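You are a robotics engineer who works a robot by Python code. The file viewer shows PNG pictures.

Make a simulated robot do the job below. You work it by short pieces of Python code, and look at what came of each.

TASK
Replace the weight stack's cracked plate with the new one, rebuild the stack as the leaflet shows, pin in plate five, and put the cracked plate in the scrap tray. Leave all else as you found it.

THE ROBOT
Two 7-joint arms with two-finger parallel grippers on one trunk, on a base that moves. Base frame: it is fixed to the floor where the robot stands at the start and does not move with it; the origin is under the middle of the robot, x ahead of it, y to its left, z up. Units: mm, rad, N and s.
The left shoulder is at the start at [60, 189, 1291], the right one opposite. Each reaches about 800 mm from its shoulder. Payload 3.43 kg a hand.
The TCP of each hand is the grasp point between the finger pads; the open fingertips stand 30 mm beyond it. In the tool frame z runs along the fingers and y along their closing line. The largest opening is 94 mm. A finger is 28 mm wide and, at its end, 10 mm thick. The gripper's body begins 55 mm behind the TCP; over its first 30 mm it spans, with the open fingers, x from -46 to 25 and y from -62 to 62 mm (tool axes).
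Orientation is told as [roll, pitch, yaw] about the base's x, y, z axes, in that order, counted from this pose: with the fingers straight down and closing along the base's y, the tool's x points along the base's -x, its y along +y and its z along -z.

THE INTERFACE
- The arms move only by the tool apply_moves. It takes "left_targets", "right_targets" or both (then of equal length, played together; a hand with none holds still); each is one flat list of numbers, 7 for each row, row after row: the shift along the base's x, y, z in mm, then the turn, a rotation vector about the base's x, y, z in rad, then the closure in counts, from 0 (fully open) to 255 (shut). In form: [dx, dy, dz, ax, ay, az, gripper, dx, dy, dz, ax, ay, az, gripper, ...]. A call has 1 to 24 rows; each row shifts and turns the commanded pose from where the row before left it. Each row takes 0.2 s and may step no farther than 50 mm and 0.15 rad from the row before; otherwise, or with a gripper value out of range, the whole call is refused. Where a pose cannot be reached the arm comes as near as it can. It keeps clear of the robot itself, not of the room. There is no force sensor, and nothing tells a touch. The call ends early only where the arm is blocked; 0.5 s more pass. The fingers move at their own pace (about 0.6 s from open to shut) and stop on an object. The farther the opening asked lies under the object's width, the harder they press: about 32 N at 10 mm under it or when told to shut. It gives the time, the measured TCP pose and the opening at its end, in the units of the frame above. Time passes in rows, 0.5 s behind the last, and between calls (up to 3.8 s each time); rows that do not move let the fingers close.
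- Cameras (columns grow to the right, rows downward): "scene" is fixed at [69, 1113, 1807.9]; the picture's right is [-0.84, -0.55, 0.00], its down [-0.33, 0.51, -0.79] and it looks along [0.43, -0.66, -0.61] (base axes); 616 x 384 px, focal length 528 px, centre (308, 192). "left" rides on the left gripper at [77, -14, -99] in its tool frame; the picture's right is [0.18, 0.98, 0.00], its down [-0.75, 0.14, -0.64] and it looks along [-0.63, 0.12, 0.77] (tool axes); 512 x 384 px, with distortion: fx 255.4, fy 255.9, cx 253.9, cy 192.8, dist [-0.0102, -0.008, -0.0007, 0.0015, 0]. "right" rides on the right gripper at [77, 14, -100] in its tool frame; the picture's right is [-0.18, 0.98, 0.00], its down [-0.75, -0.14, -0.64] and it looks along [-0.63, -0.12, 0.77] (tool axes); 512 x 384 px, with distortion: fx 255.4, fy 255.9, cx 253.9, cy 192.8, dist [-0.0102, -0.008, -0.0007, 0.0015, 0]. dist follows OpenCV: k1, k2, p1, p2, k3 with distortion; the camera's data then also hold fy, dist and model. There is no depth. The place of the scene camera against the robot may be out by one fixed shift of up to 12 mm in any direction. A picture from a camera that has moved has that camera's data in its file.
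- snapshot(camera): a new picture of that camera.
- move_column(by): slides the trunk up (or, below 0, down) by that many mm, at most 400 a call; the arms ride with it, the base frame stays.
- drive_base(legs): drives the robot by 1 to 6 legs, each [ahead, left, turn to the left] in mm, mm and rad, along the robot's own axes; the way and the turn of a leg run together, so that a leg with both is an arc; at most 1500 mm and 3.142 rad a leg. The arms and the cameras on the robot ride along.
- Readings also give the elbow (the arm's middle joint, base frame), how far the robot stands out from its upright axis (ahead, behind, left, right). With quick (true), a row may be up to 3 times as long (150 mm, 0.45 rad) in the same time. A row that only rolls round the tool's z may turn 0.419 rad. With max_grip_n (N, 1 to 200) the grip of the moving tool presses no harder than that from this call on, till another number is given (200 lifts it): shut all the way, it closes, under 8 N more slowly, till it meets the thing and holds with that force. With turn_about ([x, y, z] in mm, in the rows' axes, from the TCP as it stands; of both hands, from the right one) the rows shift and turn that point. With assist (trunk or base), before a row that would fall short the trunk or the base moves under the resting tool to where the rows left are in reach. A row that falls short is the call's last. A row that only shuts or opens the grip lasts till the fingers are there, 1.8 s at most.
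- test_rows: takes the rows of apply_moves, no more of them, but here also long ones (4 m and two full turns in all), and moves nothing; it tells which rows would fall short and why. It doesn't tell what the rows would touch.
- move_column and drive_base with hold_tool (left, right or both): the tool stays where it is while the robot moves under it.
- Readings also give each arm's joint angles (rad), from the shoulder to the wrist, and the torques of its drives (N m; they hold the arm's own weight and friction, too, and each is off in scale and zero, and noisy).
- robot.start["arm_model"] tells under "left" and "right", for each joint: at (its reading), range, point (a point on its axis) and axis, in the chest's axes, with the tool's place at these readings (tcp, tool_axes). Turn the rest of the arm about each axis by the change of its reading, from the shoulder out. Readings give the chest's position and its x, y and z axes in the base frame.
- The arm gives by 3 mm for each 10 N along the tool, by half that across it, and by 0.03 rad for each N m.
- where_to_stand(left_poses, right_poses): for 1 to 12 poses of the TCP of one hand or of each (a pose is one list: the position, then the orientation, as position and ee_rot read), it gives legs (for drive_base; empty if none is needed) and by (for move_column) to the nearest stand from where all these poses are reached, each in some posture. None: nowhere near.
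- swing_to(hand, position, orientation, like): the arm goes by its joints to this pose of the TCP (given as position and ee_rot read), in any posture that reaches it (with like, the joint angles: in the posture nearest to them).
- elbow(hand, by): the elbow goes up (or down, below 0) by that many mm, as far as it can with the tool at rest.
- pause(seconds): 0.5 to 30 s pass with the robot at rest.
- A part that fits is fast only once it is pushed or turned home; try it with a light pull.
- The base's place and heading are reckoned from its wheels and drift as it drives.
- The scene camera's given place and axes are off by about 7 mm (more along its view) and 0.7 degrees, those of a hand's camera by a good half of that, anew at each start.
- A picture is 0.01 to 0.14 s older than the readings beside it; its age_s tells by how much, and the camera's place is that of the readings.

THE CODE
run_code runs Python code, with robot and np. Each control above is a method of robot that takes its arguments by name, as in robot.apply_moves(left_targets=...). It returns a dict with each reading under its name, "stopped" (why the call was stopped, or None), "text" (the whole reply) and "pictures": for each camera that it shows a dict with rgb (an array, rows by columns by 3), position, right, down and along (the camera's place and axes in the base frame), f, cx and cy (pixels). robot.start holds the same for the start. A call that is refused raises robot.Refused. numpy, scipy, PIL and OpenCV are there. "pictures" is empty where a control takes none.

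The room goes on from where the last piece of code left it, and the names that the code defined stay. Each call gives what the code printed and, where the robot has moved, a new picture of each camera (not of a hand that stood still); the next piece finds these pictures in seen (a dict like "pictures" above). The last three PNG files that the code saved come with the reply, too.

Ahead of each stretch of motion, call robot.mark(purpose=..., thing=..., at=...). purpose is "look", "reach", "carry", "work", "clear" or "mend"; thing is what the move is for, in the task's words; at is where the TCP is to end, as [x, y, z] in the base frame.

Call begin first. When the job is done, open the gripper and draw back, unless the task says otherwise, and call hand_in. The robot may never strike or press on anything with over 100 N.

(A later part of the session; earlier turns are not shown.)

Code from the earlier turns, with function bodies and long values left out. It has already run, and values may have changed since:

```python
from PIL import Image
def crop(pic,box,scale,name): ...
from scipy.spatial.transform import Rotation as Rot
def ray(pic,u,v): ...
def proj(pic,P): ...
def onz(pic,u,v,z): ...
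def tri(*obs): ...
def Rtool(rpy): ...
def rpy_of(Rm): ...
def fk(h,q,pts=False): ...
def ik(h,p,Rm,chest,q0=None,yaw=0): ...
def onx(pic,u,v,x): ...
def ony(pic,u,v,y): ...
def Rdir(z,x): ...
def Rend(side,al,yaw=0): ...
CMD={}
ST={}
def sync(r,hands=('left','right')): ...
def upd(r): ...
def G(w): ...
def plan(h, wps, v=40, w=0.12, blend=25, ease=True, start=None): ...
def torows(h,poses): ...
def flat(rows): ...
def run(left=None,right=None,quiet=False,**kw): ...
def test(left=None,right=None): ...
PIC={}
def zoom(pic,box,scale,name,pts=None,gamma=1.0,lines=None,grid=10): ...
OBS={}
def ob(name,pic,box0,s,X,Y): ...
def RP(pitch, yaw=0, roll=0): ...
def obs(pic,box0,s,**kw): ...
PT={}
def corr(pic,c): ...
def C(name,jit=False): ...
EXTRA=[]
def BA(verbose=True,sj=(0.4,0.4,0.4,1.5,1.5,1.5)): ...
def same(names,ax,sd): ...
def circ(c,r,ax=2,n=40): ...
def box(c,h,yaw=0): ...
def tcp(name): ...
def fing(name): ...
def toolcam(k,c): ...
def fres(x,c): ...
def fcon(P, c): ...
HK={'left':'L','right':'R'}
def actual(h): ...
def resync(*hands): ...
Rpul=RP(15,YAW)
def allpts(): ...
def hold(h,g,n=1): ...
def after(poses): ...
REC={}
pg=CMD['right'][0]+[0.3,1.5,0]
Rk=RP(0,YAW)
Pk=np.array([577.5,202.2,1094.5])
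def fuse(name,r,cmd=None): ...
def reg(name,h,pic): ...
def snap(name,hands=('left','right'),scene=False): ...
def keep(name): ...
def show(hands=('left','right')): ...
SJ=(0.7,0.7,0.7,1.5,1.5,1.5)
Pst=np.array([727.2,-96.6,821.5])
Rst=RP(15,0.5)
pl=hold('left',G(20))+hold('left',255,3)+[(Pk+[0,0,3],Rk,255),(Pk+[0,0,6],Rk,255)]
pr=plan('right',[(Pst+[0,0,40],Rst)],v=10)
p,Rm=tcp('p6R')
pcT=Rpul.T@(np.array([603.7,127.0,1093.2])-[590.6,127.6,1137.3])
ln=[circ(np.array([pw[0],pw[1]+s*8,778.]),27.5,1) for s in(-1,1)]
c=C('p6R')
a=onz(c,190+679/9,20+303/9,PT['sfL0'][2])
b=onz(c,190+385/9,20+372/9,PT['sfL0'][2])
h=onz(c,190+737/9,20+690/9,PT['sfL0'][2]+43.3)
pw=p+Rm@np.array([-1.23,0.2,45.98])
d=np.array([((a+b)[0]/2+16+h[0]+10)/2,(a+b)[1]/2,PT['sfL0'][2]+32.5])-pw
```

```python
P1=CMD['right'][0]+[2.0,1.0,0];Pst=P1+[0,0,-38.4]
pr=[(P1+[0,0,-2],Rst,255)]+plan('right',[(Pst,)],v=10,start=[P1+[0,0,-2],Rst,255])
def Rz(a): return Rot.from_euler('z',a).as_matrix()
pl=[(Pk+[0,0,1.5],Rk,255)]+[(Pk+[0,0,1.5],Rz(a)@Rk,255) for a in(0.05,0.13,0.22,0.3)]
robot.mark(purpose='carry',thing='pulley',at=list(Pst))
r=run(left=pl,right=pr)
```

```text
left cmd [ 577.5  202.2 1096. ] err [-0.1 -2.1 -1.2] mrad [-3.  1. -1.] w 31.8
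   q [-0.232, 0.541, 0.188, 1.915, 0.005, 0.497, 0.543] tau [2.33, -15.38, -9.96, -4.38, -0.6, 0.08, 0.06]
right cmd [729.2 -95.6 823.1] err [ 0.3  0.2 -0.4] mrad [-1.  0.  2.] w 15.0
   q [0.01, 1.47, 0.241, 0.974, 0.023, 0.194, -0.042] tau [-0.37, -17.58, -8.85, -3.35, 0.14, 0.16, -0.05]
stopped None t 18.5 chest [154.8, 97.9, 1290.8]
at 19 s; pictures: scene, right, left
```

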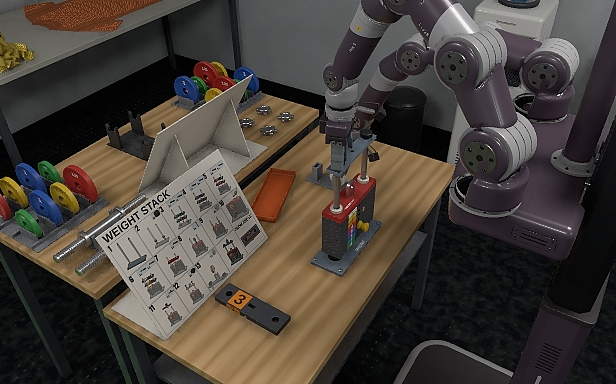

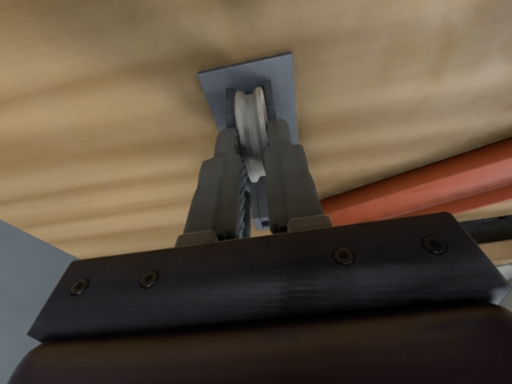

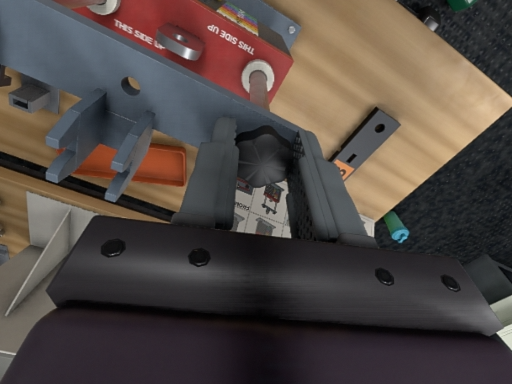

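```python
keep('p7')
REC['pulStand']=[x.copy() if hasattr(x,'copy') else x for x in CMD['right']]
REC['pulBar']=[pg.copy(),Rpul,255]
Pk=Pk+[0,-1.0,0]
ang=0.3
pl=[(Pk+[0,0,3],Rz(ang)@Rk,255)]+[(Pk+[0,0,3],Rz(ang+a)@Rk,255) for a in(0.2,0.58,0.96,1.34,1.72,2.1,2.3)]
pr=hold('right',G(44),2)+plan('right',[(Pst+[-15,0,60],Rst,G(44)),([650,-100,925],RP(25,0))],v=25,start=[Pst,Rst,G(44)])
test(left=pl,right=pr)
robot.mark(purpose='work',thing='left knob',at=list(Pk))
r=run(left=pl,right=pr);ang=2.6
```

```text
every row is in reach
left cmd [ 577.5  201.2 1097.5] err [ 5.9 -1.7 -2.5] mrad [-1. -8.  2.] w 31.8
   q [-0.236, 0.564, 0.147, 1.936, -0.002, 0.483, 2.855] tau [0.27, -14.23, -6.51, 0.31, 0.01, 2.84, -0.04]
right cmd [ 650. -100.  925.] err [-0.7  1.2 -0.5] mrad [-1.  2.  3.] w 43.9
   q [0.026, 0.408, 1.604, 0.658, 0.312, 0.031, -0.339] tau [0.42, -13.42, -8.72, -4.73, 0.13, -0.62, -0.06]
stopped None t 21.4 chest [156.8, 98.0, 1292.0]
at 21 s; pictures: scene, right, left
```

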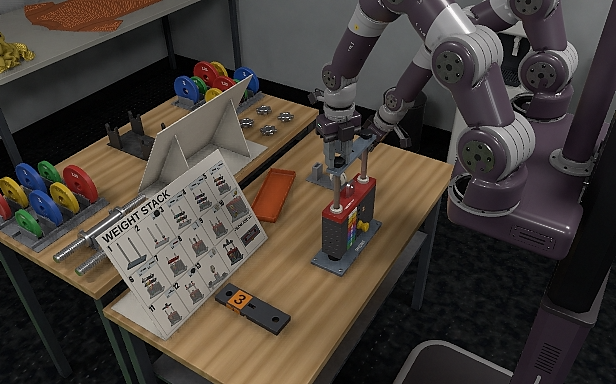

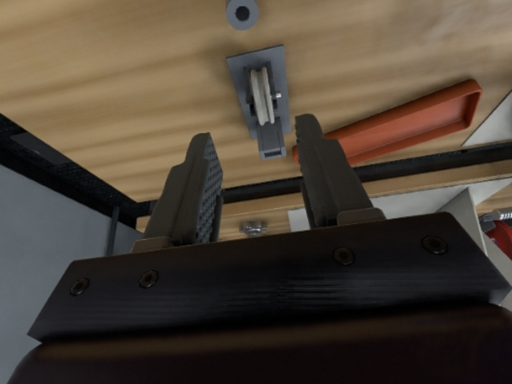

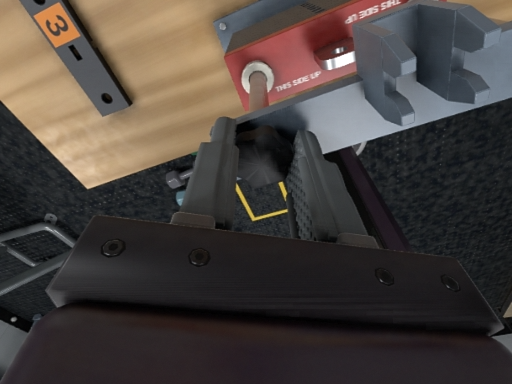

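```python
keep('p8')
zoom(C('p8L'),(200,0,512,200),4.6,'a.png',pts=allpts(),gamma=0.7)
zoom(C('p8L'),(0,0,200,200),5,'b.png',pts=allpts(),gamma=0.7)
zoom(C('p8R'),(200,0,500,180),4.6,'c.png',pts=allpts(),gamma=0.7)
for k in('p5L','p6L','p7L','p8L'): print(k,tcp(k)[0])
```

```text
p5L [ 576.96  202.7  1093.45]
p6L [ 576.61  202.03 1094.39]
p7L [ 577.36  200.1  1094.78]
p8L [ 583.36  199.53 1095.05]
at 21 s; pictures: a.png, b.png, c.png
```

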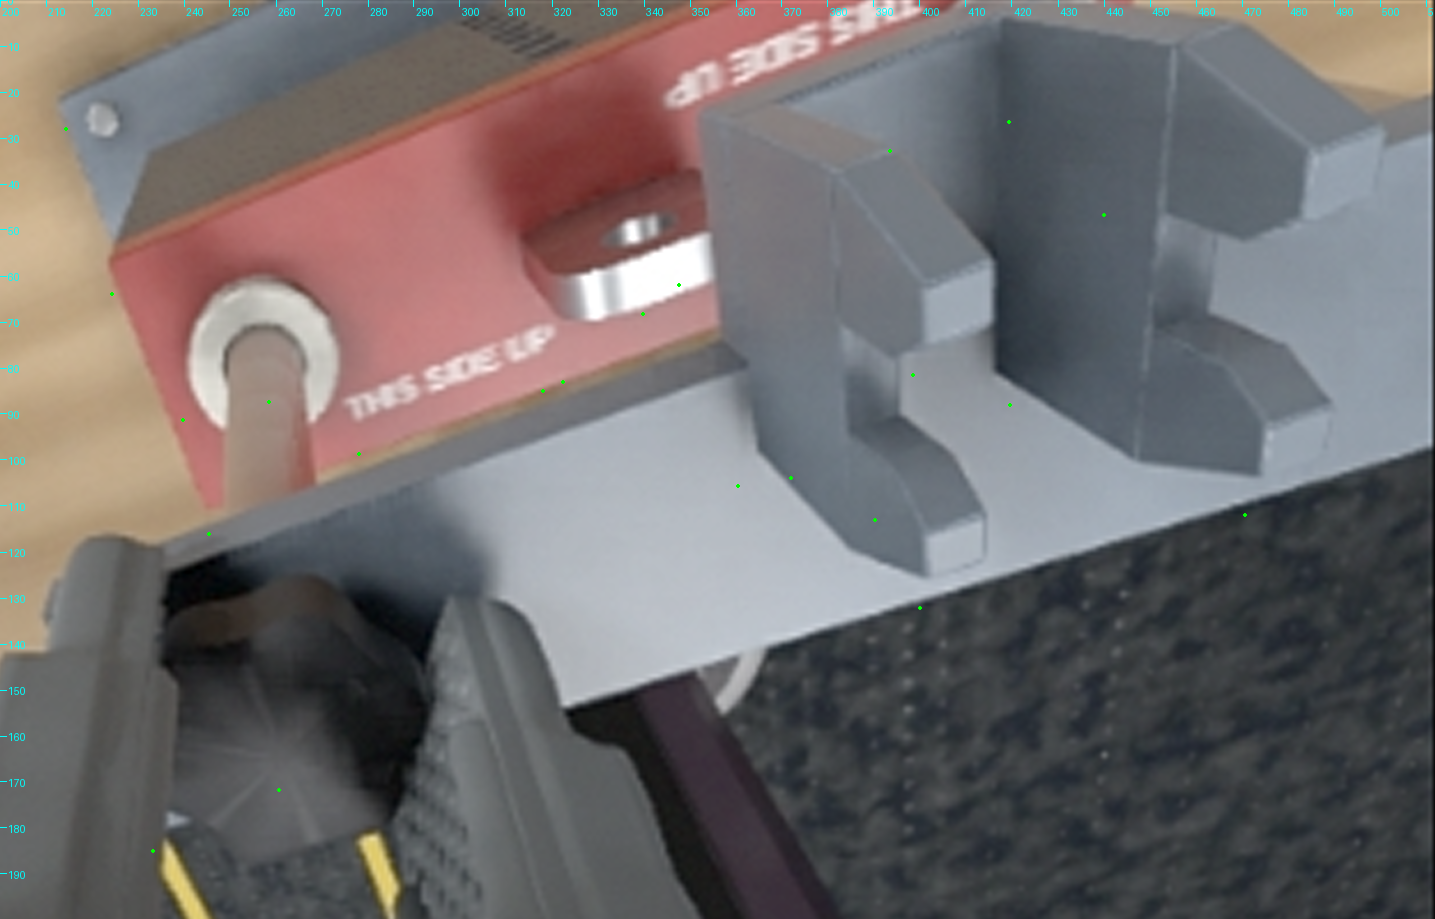

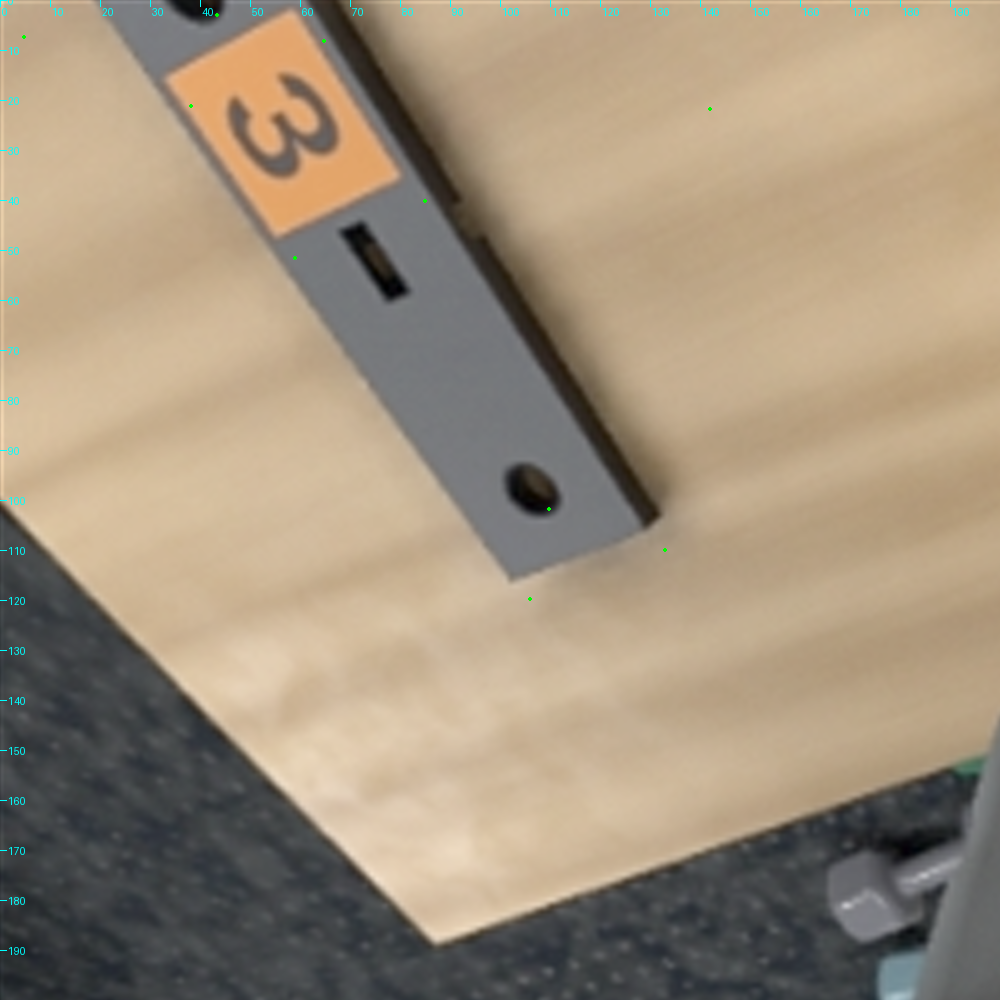

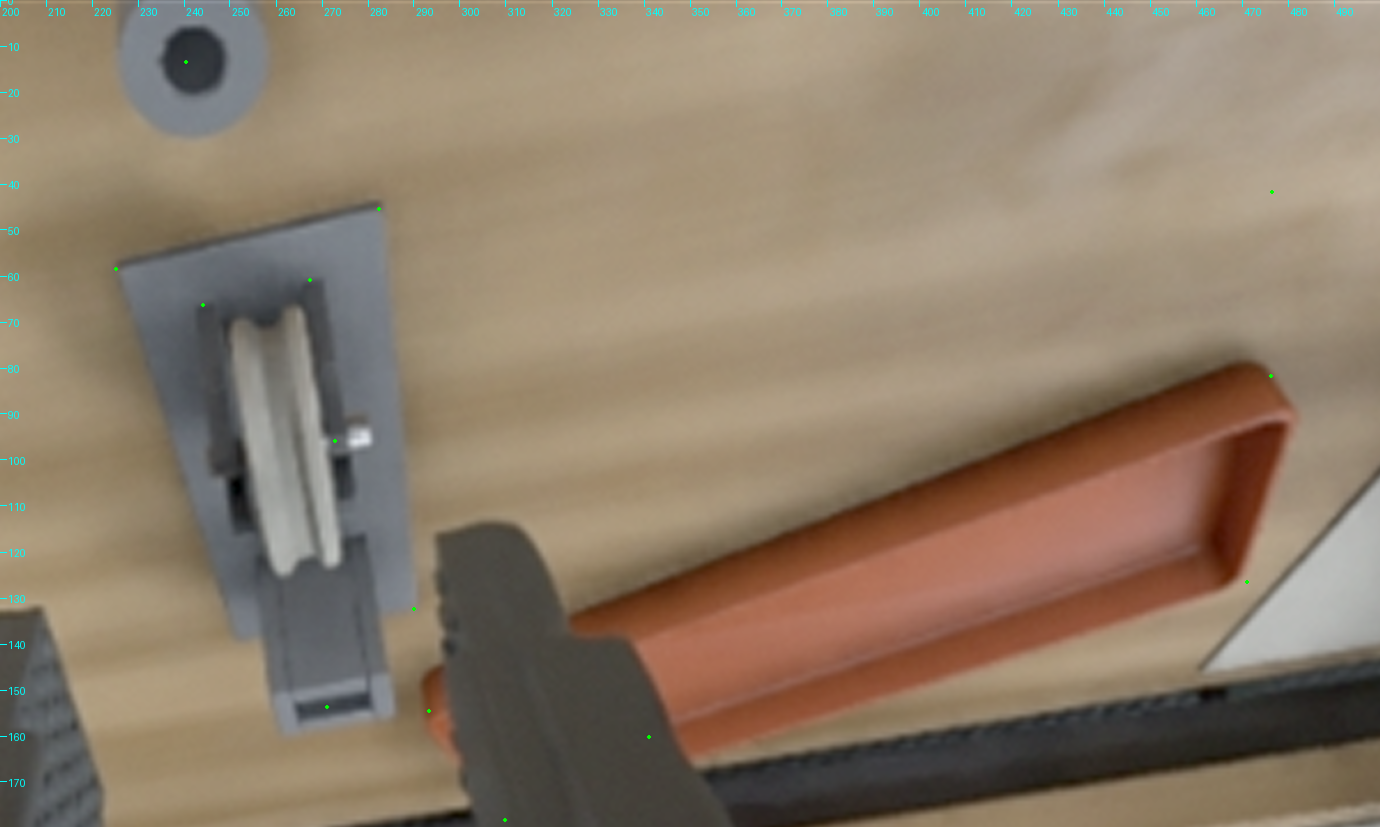

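```python
obs('p8L',(200,0),4.6,baseBL=(60,102),redBL=(110,262),redFL=(208,508),bushL=(263,364),hornBL=(957,300),hornFL=(955,546),hornFR=(1296,437),forkFL=(757,447))
obs('p8L',(0,0),5,nl3=(165,77),nl4=(294,9),nl1=(401,175),nl2=(278,237),nHn=(532,489),nc2=(511,582),nc1=(646,529))
OBS['forkFL'].pop('p8L')
obs('p8R',(200,0),4.6,tubeTop=(194,61),stNR=(116,267),stNL=(382,207),stFL=(416,607),sock=(333,707),sfL0=(313,280),sfR0=(205,305))
for k in('trNR','trFR','trNL','trFL'): OBS.pop(k);PT.pop(k)
FSD=4.0;del fcon.J
BA(['base','red','bush','knob','axle','bar','horn','tube','sock','st','nH','lab','crack','pin'],SJ);print(fcon.x)
```

```text
L [-5.31  3.61  3.18 -8.41  2.57  3.44] +- [0.48 0.95 0.89 1.26 1.39 1.24]
R [-1.58  4.15  5.19 -0.34  3.51  6.83] +- [0.59 0.95 0.88 1.38 1.42 1.31]
S [-0.02 11.7   7.41 -6.88 -2.51  6.6 ] +- [3.68 4.02 2.91 2.82 2.64 1.49]
p0S rms 0.39  [('nl4', array([-1.6, -0. ]))]
p1L rms 0.4 [-0.42  0.25  0.06 -0.2  -0.38 -0.72] [('redFL', array([-2. ,  0.6]))]
p1R rms 0.39 [-0.22  0.23 -0.51  0.65  0.   -1.34] [('barFR', array([-0.2,  1.7]))]
p2L rms 0.16 [-0.14  0.11  0.33 -0.12 -0.02  0.  ] []
p2R rms 0.29 [-0.27  0.13  0.1   0.04 -0.04  1.1 ] []
p3L rms 0.33 [ 0.19  0.6  -0.2  -0.26 -0.12  0.6 ] []
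p3R rms 0.21 [ 0.07 -0.45  0.51 -0.28  0.07  0.08] []
p4R rms 0.25 [-0.03 -0.61 -0.28  0.33  0.27  0.45] []
p5L rms 0.24 [-0.14  0.14 -0.41 -0.17 -0.97  0.41] []
p5R rms 0.17 [ 0.42  0.22  0.06 -0.2   0.48  0.28] []
p6R rms 0.14 [ 0.23  0.04  0.04 -0.11  0.17  0.  ] []
p8L rms 0.33 [-0.28  0.13  0.86 -0.93  1.4   0.47] []
p8R rms 0.17 [-0.33 -0.2   0.07  0.24 -0.46 -0.14] []
baseFR [534.3   1.5 751.3] [0.9 1.1 1.9]
baseFL [530.2 249.5 751.6] [0.7 0.7 1.9]
baseBL [628.  251.8 751.3] [0.7 0.7 1.9]
redFR [555.2  26.5 920.7] [0.6 0.8 1.6]
redFL [551.4 225.9 920.9] [0.6 0.6 1.5]
redBR [611.7  27.4 921.1] [0.7 0.8 1.6]
bushR [582.6  50.9 930.6] [0.6 0.7 1.5]
bushL [579.9 201.5 930.3] [0.5 0.5 1.5]
tubeTop [644.8 -97.3 801.7] [0.8 0.8 1.7]
stemHole [577.3 126.3 950.8] [0.6 0.7 1.7]
crack [552.8  98.8 865.9] [0.7 0.8 2.1]
knobL [ 580.2  201.7 1078.7] [0.5 0.5 1.3]
axleL [ 606.4  145.7 1093.1] [0.9 0.6 1.5]
barHole [ 581.5  126.3 1060.4] [0.6 0.5 1.4]
lab1R [552.3 141.5 904.8] [0.7 0.7 2.3]
lab1L [551.7 186.8 902.8] [0.7 0.6 2.3]
pinEnd [526.1 126.  831.2] [0.8 0.9 2.8]
knobR [ 581.8   51.6 1077.9] [0.6 0.7 1.3]
barFR [ 565.5   26.1 1060.3] [0.6 0.7 1.4]
barFL [ 563.1  226.7 1059.4] [0.5 0.5 1.3]
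sock [825.1 -94.4 796.2] [1.3 0.9 1.7]
nHn [590.5 468.7 757.2] [0.8 0.9 1.7]
nHf [739.8 465.5 757.3] [1.  0.9 1.7]
redBL [608.5 226.9 921.1] [0.5 0.5 1.5]
hornFL [ 596.4  139.1 1103.5] [0.5 0.5 1.3]
hornBL [ 616.1  139.5 1103.3] [0.5 0.5 1.3]
stNR [ 715.7 -125.7  744.7] [1.  0.8 1.9]
stNL [714.6 -66.7 744.8] [0.9 0.7 1.9]
stFL [853.6 -64.3 744.8] [1.4 0.9 1.8]
hornFR [ 597.1  114.1 1103.5] [0.5 0.6 1.3]
[-0.8  13.46 -0.09  1.6  29.56]
at 21 s; pictures: none, as the robot has not moved
```

```python
KL=np.array([580.3,201.7])
kt=np.array([-3.65,-0.3,0])
def kpose(a,z): 
    Rm=Rz(a)@Rk;return np.r_[KL,z]-Rm@kt,Rm,255
print(kpose(2.6,1095)[0])
robot.mark(purpose='work',thing='left knob',at=list(kpose(2.6,1103)[0]))
r=run(left=[kpose(2.6,1097.5),kpose(2.6,1100.5),kpose(2.6,1103)])
```

```text
[ 583.31  199.61 1095.  ]
left cmd [ 583.3  199.6 1103. ] err [-0.1  0.  -8.4] mrad [2. 1. 3.] w 31.8
   q [-0.237, 0.572, 0.143, 1.92, -0.005, 0.503, 2.862] tau [0.39, -21.87, -14.7, -6.59, -0.23, 0.52, 0.0]
stopped None t 22.3 chest [155.8, 98.7, 1291.8]
at 22 s; pictures: scene
```

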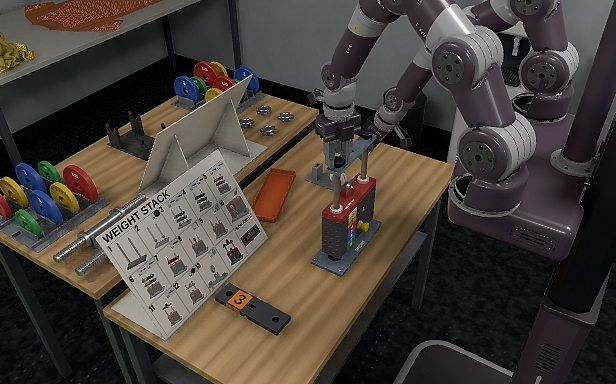

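```python
def Rpin(yw):
    a=np.radians(yw);return Rdir([np.cos(a),np.sin(a),0],[np.sin(a),-np.cos(a),0])
ch=np.array([154,99.5,1291.])
for yw in(20,30):
    Rp=Rpin(yw+1)
    for P in([518,125,831],[450,124,831]):
        q,e=ik('right',P,Rp,ch,q0=[-0.6,1.2,1.2,0.8,0.3,-1.4,-1.0]);print(yw,P,q,e,(fk('right',q,1)[2][2:6]+ch).round(0).tolist())
Rp=Rpin(21)
pr=plan('right',[([520,-60,915],Rot.from_rotvec(0.5*Rot.from_matrix(Rp@CMD['right'][1].T).as_rotvec()).as_matrix()@CMD['right'][1],G(44)),([470,107,835],Rp,G(44))],v=40,w=0.13,blend=50)
print(len(pr));test(right=pr)
q=np.array(ST['right_joint angles'])
for p_,R_,g in pr:
    q,e=ik('right',p_,R_,ch,q0=q);print(p_.round(0),q,round(e,1),'cam',(p_+R_@[88,15,-108]).round(0))
Pc=np.r_[KL,1094.0]
def spin(h,P,Rb,a0,a1,g):
    n=int(np.ceil(abs(a1-a0)/0.40))+1;st=np.ones(n);st[0]=st[-1]=0.5
    return [(P.copy(),Rz(a0+(a1-a0)*s)@Rb,g) for s in np.cumsum(st)/st.sum()]
a1=2.6-5*np.pi/3
pl=[kpose(2.6,1095),kpose(2.6,1095)[:2]+(G(50),),(Pc,Rz(2.6)@Rk,G(50))]+spin('left',Pc,Rk,2.6,a1,G(50))
print(len(pl));test(left=pl)
```

```text
20 [518, 125, 831] [-0.89  1.75  0.99  0.55  0.53 -1.7  -1.5 ] 0.0008691477738958899 [[311.0, 32.0, 1263.0], [330.0, 56.0, 1104.0], [343.0, 73.0, 1013.0], [327.0, 52.0, 831.0]]
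20 [450, 124, 831] [-1.26  1.75  1.04  0.59  0.91 -1.72 -1.38] 0.0012463944112104674 [[261.0, 59.0, 1263.0], [268.0, 80.0, 1102.0], [272.0, 92.0, 1010.0], [259.0, 51.0, 831.0]]
30 [518, 125, 831] [-0.7   1.74  1.04  0.53  0.16 -1.74 -1.54] 0.0007599428470613613 [[332.0, 11.0, 1264.0], [350.0, 26.0, 1103.0], [366.0, 39.0, 1012.0], [342.0, 19.0, 831.0]]
30 [450, 124, 831] [-1.06  1.76  1.1   0.58  0.53 -1.82 -1.43] 0.0008829121628068697 [[290.0, 46.0, 1262.0], [296.0, 56.0, 1100.0], [300.0, 64.0, 1007.0], [274.0, 18.0, 831.0]]
17
right hand would fall short: row 11, 13, 14, 15, 16, 17 (row 11: the arm would meet the robot's body; short by 5.0 mm and 0.017 rad; the last pose is in reach with the trunk moved by -50.0 mm; with assist the robot looks for a place from which the rows are in reach)
[642. -97. 924.] [ 0.01  0.41  1.6   0.7   0.31 -0.05 -0.37] 0.0 cam [514. -85. 980.]
[625. -92. 923.] [-0.03  0.35  1.66  0.8   0.3  -0.22 -0.42] 0.0 cam [493. -85. 968.]
[609. -87. 922.] [-0.06  0.34  1.66  0.92  0.28 -0.42 -0.46] 0.0 cam [473. -87. 957.]
[593. -82. 921.] [-0.11  0.36  1.66  1.02  0.28 -0.61 -0.51] 0.0 cam [455. -89. 946.]
[576. -77. 919.] [-0.15  0.4   1.66  1.09  0.29 -0.8  -0.57] 0.0 cam [438. -93. 936.]
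[560. -72. 918.] [-0.19  0.46  1.66  1.13  0.3  -0.98 -0.62] 0.0 cam [422. -97. 926.]
[544. -67. 917.] [-0.24  0.54  1.66  1.15  0.31 -1.16 -0.67] 0.0 cam [ 408. -102.  917.]
[529. -60. 914.] [-0.3   0.64  1.66  1.13  0.34 -1.32 -0.72] 0.0 cam [ 396. -105.  908.]
[518. -47. 909.] [-0.4   0.76  1.66  1.06  0.4  -1.43 -0.76] 0.0 cam [ 389. -101.  896.]
[510. -27. 899.] [-0.54  0.9   1.64  0.96  0.5  -1.5  -0.81] 0.0 cam [387. -92. 883.]
[504.  -6. 889.] [-0.67  1.04  1.6   0.86  0.6  -1.56 -0.87] 0.0 cam [387. -82. 869.]
[498.  15. 879.] [-0.79  1.18  1.54  0.77  0.68 -1.6  -0.94] 0.0 cam [388. -70. 857.]
[491.  36. 869.] [-0.89  1.31  1.47  0.69  0.73 -1.64 -1.03] 0.0 cam [390. -59. 847.]
[485.  57. 859.] [-0.97  1.43  1.39  0.62  0.76 -1.67 -1.14] 0.0 cam [393. -47. 837.]
[479.  78. 849.] [-1.03  1.55  1.3   0.56  0.77 -1.7  -1.25] 0.0 cam [396. -34. 829.]
[473.  99. 839.] [-1.07  1.67  1.2   0.5   0.74 -1.73 -1.37] 0.0 cam [399. -20. 822.]
[470. 107. 835.] [-1.08  1.71  1.17  0.48  0.73 -1.74 -1.42] 0.0 cam [401. -14. 820.]
18
every row is in reach
at 22 s; pictures: scene
```

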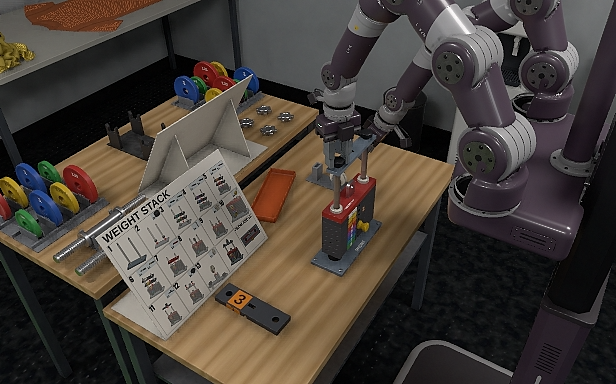

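```python
robot.mark(purpose='work',thing='left knob',at=list(Pc))
pl+=[(Pc,Rz(a1)@Rk,255)]*2+[(Pc+[0,0,2.5],Rz(a1)@Rk,255)]
r=run(left=pl);snap('k1',('left',))
r=run(left=spin('left',Pc+[0,0,2.5],Rk,a1,0,255));snap('k2',('left',))
```

```text
left cmd [ 580.3  201.7 1096.5] err [ 0.9  0.5 -3.1] mrad [2. 6. 2.] w 31.8
   q [-0.23, 0.531, 0.234, 1.866, 0.0, 0.517, -2.388] tau [-0.13, -15.9, -9.59, -4.09, -0.07, 0.06, 0.01]
stopped None t 27.5 chest [155.7, 99.3, 1291.8]
left cmd [ 580.3  201.7 1096.5] err [-0.8  0.3 -2.8] mrad [-5. -0.  5.] w 31.8
   q [-0.229, 0.524, 0.265, 1.855, 0.01, 0.494, 0.241] tau [1.84, -17.24, -11.95, -5.93, -0.2, -0.82, 0.04]
stopped None t 29.5 chest [153.6, 98.4, 1296.3]
at 29 s; pictures: scene, left
```

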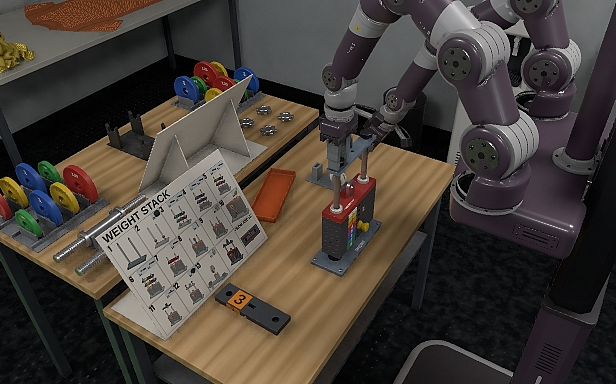

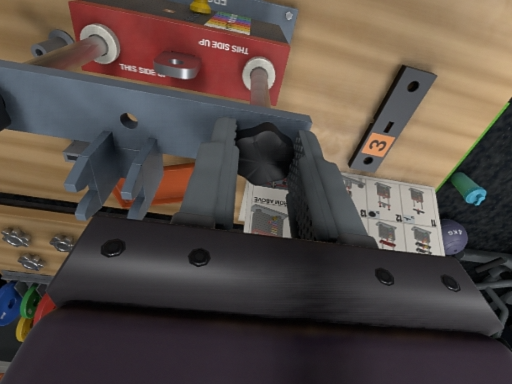

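```python
def side(names,box,s,out,gamma=0.55,**kw):
    ims=[]
    for n in names: zoom(C(n),box,s,'_t.png',gamma=gamma,**kw);ims.append(Image.open('_t.png').copy())
    W=Image.new('RGB',(sum(i.width for i in ims),ims[0].height));x=0
    for i in ims: W.paste(i,(x,0));x+=i.width
    W.save(out)
side(['p6L','k2L'],(225,50,320,200),8,'a.png')
zoom(C('k1L'),(0,0,512,220),2.8,'b.png',pts=allpts(),gamma=0.7,grid=20)
import os;os.remove('_t.png')
```

```text
at 29 s; pictures: a.png, b.png
```

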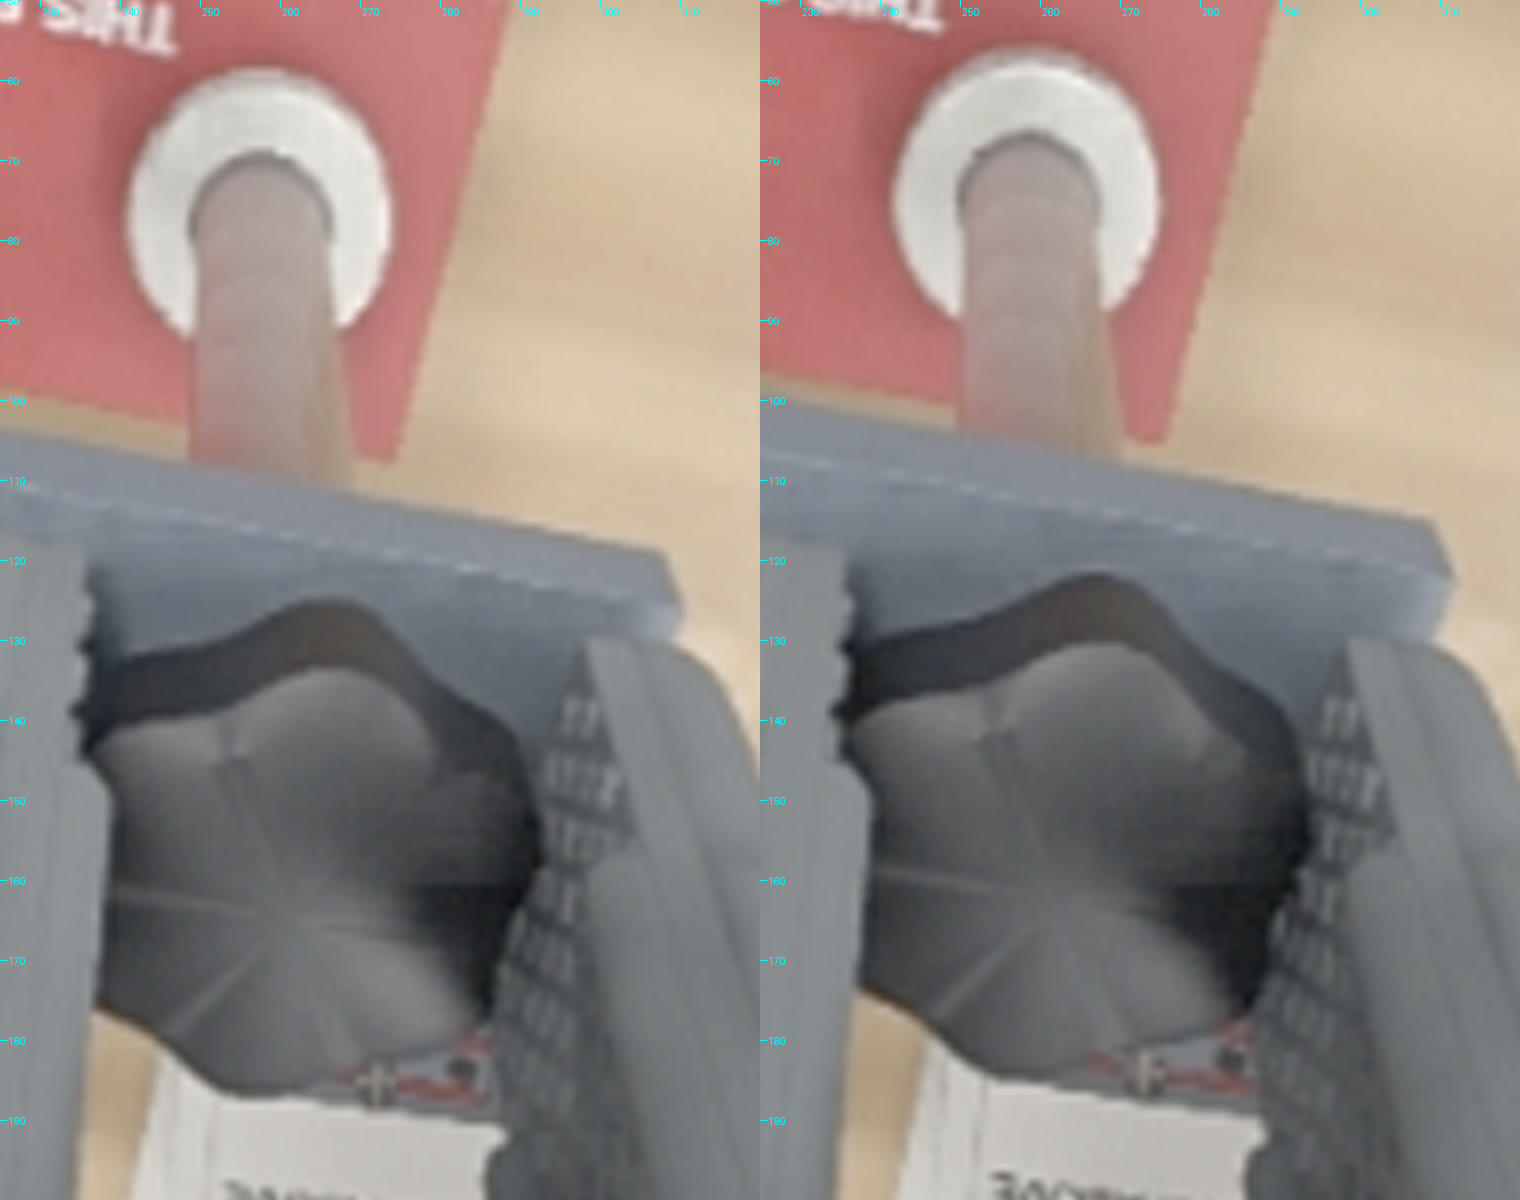

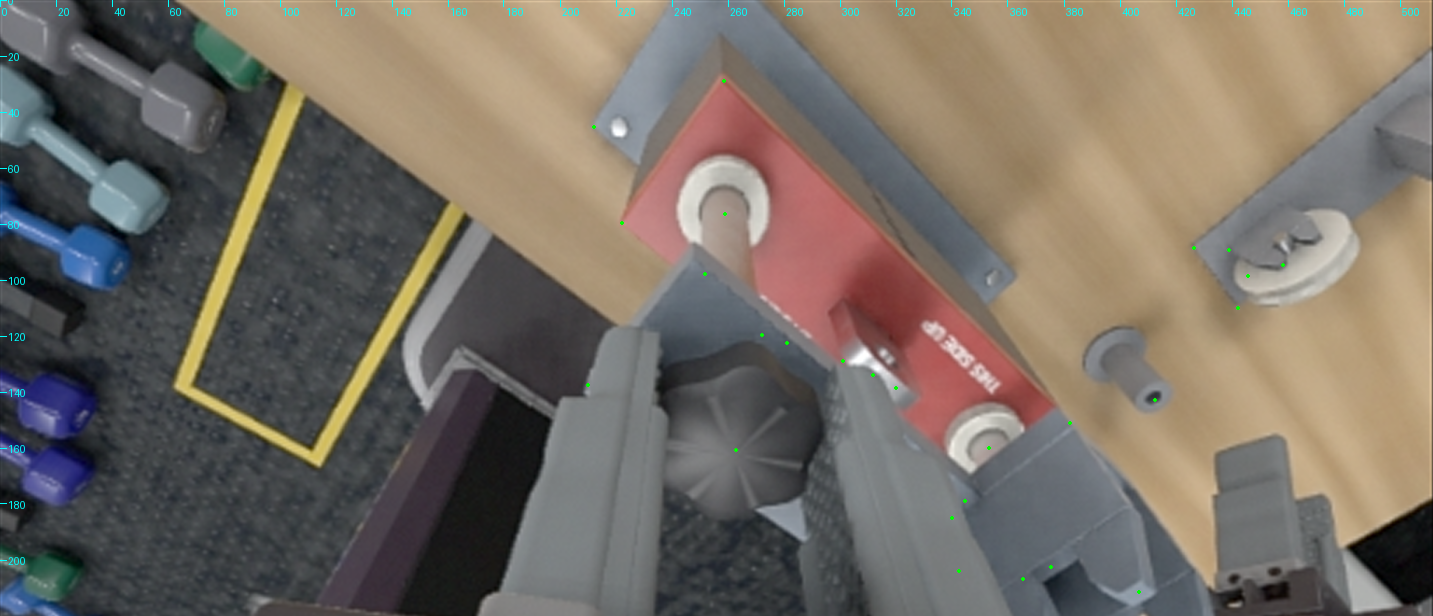

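```python
robot.mark(purpose='work',thing='left knob',at=list(Pc+[0,0,4]))
TURN={'L':2.6+(0-a1)}
Pc=np.array([580.0,201.9,1094.0])
r=run(left=[(Pc+[0,0,4.5],Rk,255)]+spin('left',Pc+[0,0,4.5],Rk,0,2.6,255));snap('k3',('left',));TURN['L']+=2.6
print(TURN, tcp('k3L')[0])
```

```text
left cmd [ 580.   201.9 1098.5] err [ 1.  -0.8 -2.8] mrad [ 1. -3.  4.] w 31.8
   q [-0.232, 0.501, 0.298, 1.838, -0.002, 0.497, 2.854] tau [0.98, -17.0, -10.26, -3.58, -0.5, 0.52, 0.03]
stopped None t 31.7 chest [155.7, 98.3, 1296.8]
{'L': 7.835987755982989} [ 581.04  201.12 1095.71]
at 32 s; pictures: scene, left
```

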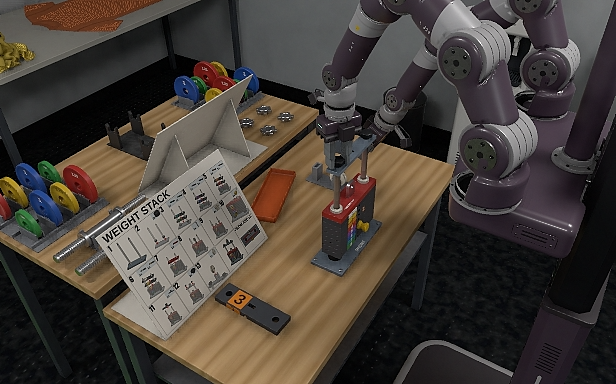

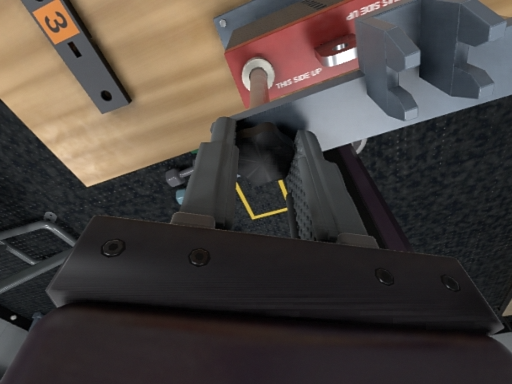

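```python
def stroke(h,P,Rb,a_hi,a_lo,zg,pull=4.5,to=None):
    # P: xy of the axis; zg: TCP height at which the knob is gripped
    Pg=np.r_[P[:2],zg]
    pl=[(Pg,Rz(a_hi)@Rb,255),(Pg,Rz(a_hi)@Rb,G(48))]+spin(h,Pg,Rb,a_hi,a_lo,G(48))+[(Pg,Rz(a_lo)@Rb,255)]*2+[(Pg+[0,0,pull],Rz(a_lo)@Rb,255)]
    pl+=spin(h,Pg+[0,0,pull],Rb,a_lo,a_hi if to is None else to,255)
    return pl
Pc=np.array([580.0,201.9,1095.7])
pl=stroke('left',Pc,Rk,2.6,a1,1095.7,to=0)
r=run(left=pl[:19],quiet=True);r=run(left=pl[19:]);snap('k4',('left',));TURN['L']+=-a1
print(TURN, tcp('k4L')[0])
side(['k2L','k4L'],(225,50,320,200),8,'a.png');os.remove('_t.png')
```

```text
left cmd [ 580.   201.9 1100.2] err [-0.5 -0.3 -3. ] mrad [-1. -1. 11.] w 31.8
   q [-0.229, 0.471, 0.37, 1.794, 0.005, 0.503, 0.251] tau [1.86, -16.89, -10.93, -4.62, -0.22, 0.13, 0.0]
stopped None t 38.8 chest [155.1, 97.7, 1300.9]
{'L': 10.471975511965978} [ 579.49  201.65 1097.24]
at 39 s; pictures: scene, left, a.png
```

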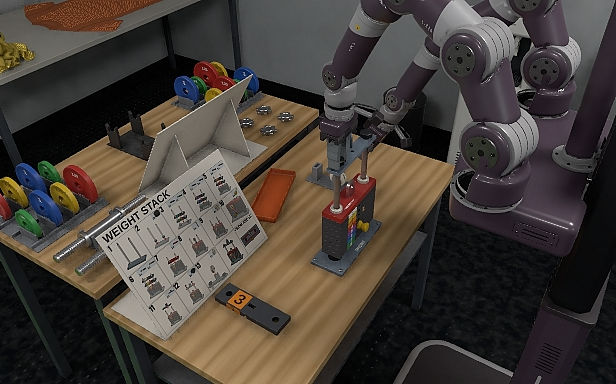

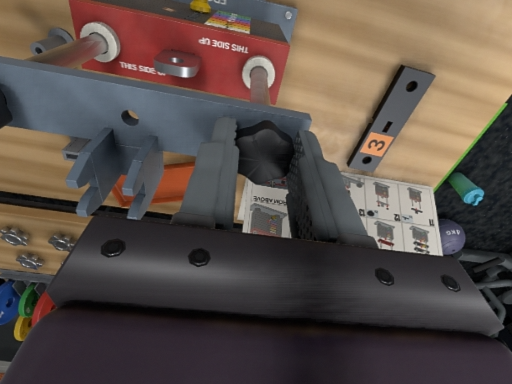

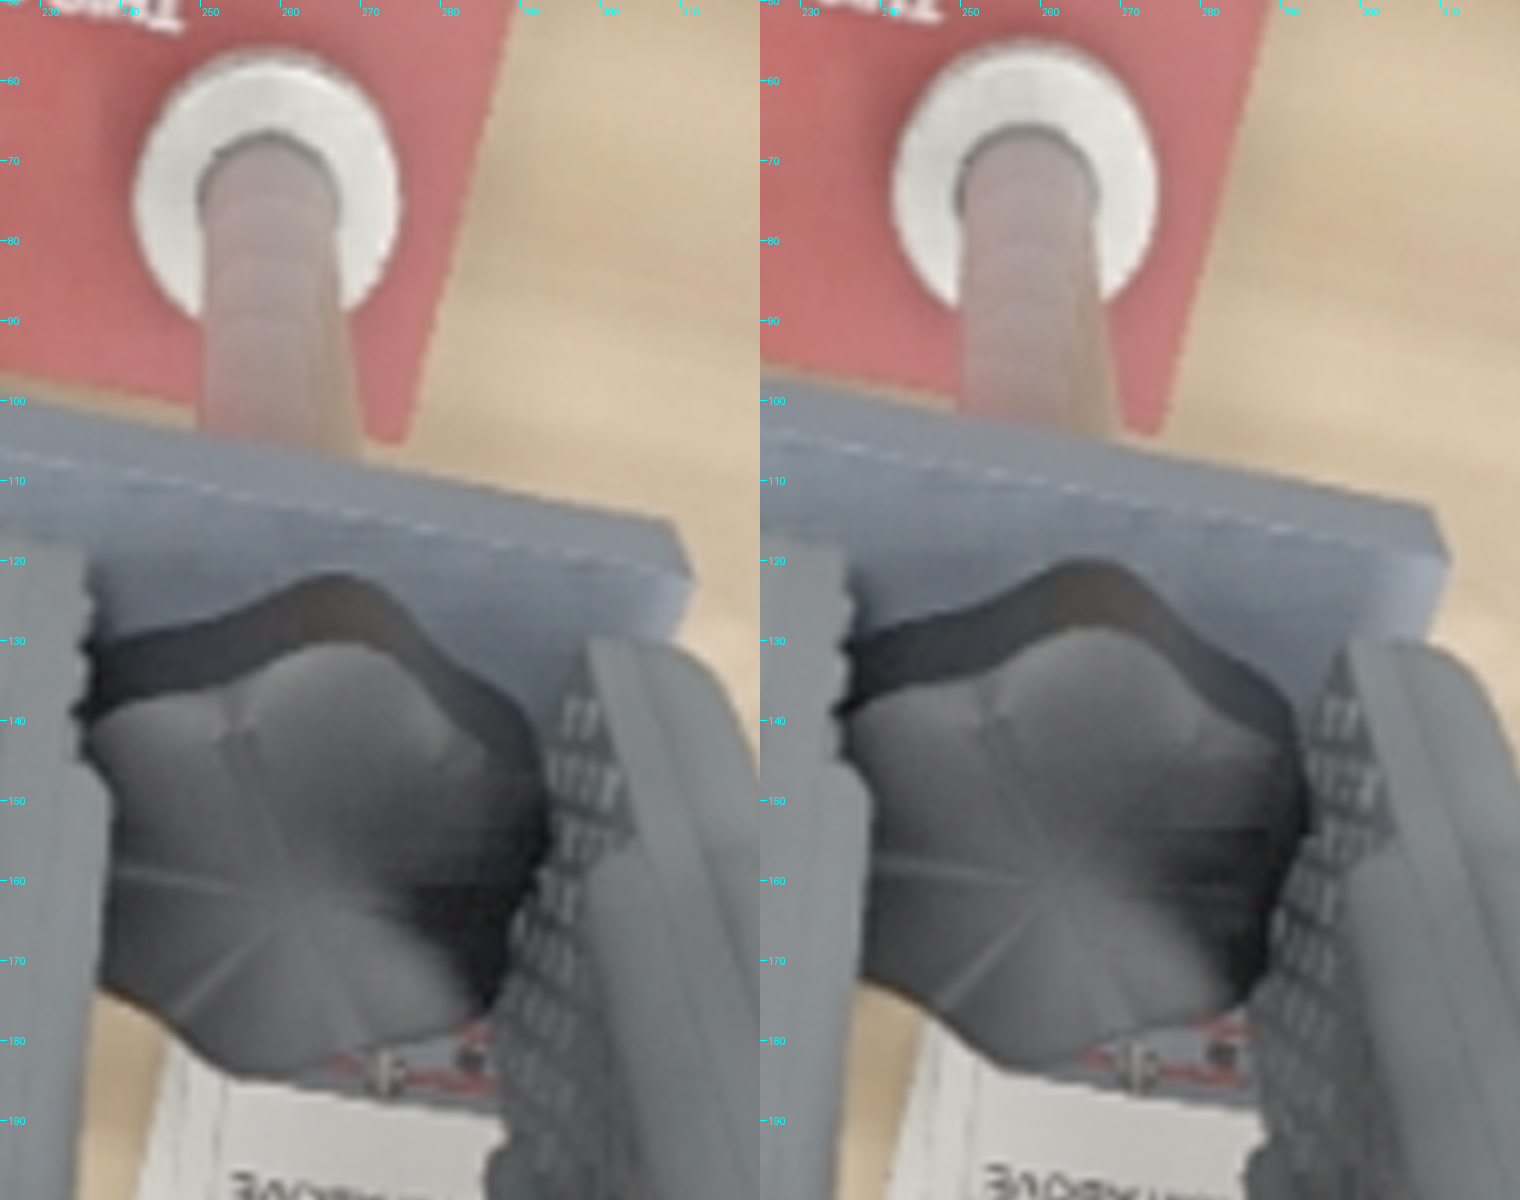

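```python
def zk(t): return 1093.7+1.25*t/(2*np.pi)
def free(h):
    p,Rm=actual(h);e=p[2]-CMD[h][0][2];print('  turn',round(TURN[HK[h]],2),'z',p[2].round(1),'err',(p-CMD[h][0]).round(1),ST[h+'_joint torques'],ST[h+'_grip_width'],'chest z',ST['chest position'][2]);return e>-1.4
P=np.r_[Pc[:2],1102.0]
r=run(left=[(P,Rk,255)]+spin('left',P,Rk,0,2.6,255),quiet=True);TURN['L']+=2.6
done=free('left')
for i in range(2):
    if done: break
    pl=stroke('left',Pc,Rk,2.6,a1,zk(TURN['L']),pull=5)
    r=run(left=pl[:19],quiet=True);r=run(left=pl[19:],quiet=True);TURN['L']+=2.6-a1
    done=free('left')
print(done)
```

```text
turn 13.07 z 1097.3 err [ 0.5 -0.9 -4.7] [1.0, -17.01, -11.49, -4.43, -0.24, 0.69, 0.04] 31.8 chest z 1301.9
  turn 18.31 z 1097.6 err [ 1.3 -1.2 -3.7] [1.81, -17.22, -11.11, -3.39, -0.67, 1.19, 0.01] 31.8 chest z 1306.0
  turn 23.54 z 1097.0 err [ 0.6 -0.9 -5.3] [1.57, -19.05, -13.13, -5.09, -0.54, 0.59, 0.05] 32.2 chest z 1304.9
False
at 58 s; pictures: scene, left
```

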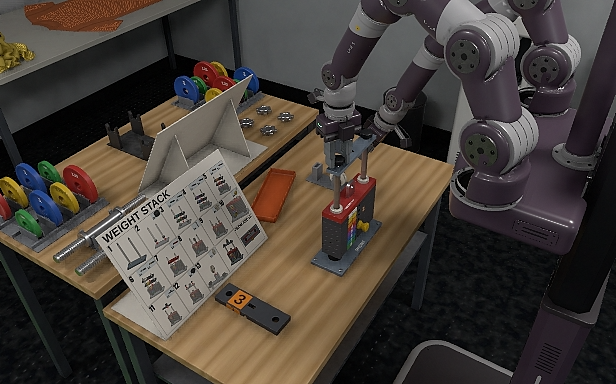

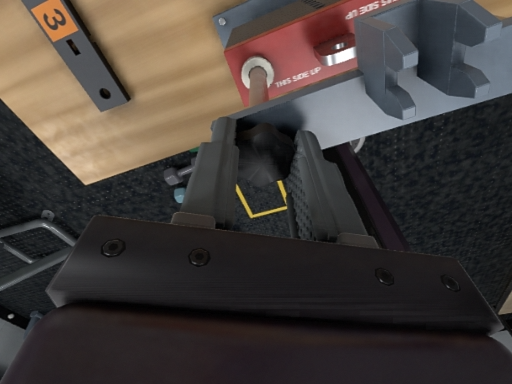

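```python
keep('k5')
def side(names,box,s,out,gamma=0.55,**kw):
    ims=[]
    for n in names: zoom(C(n),box,s,'/tmp/_t.png',gamma=gamma,**kw);ims.append(Image.open('/tmp/_t.png').copy())
    W=Image.new('RGB',(sum(i.width for i in ims),ims[0].height));x=0
    for i in ims: W.paste(i,(x,0));x+=i.width
    W.save(out)
side(['p8L','k3L','k5L'],(228,55,308,200),6.5,'a.png',gamma=0.45)
PIC['p7S']=PIC['p7S'];side(['p8S','k5S'],(320,135,360,180),16,'b.png',gamma=0.6)
```

```text
at 58 s; pictures: a.png, _t.png, b.png
```

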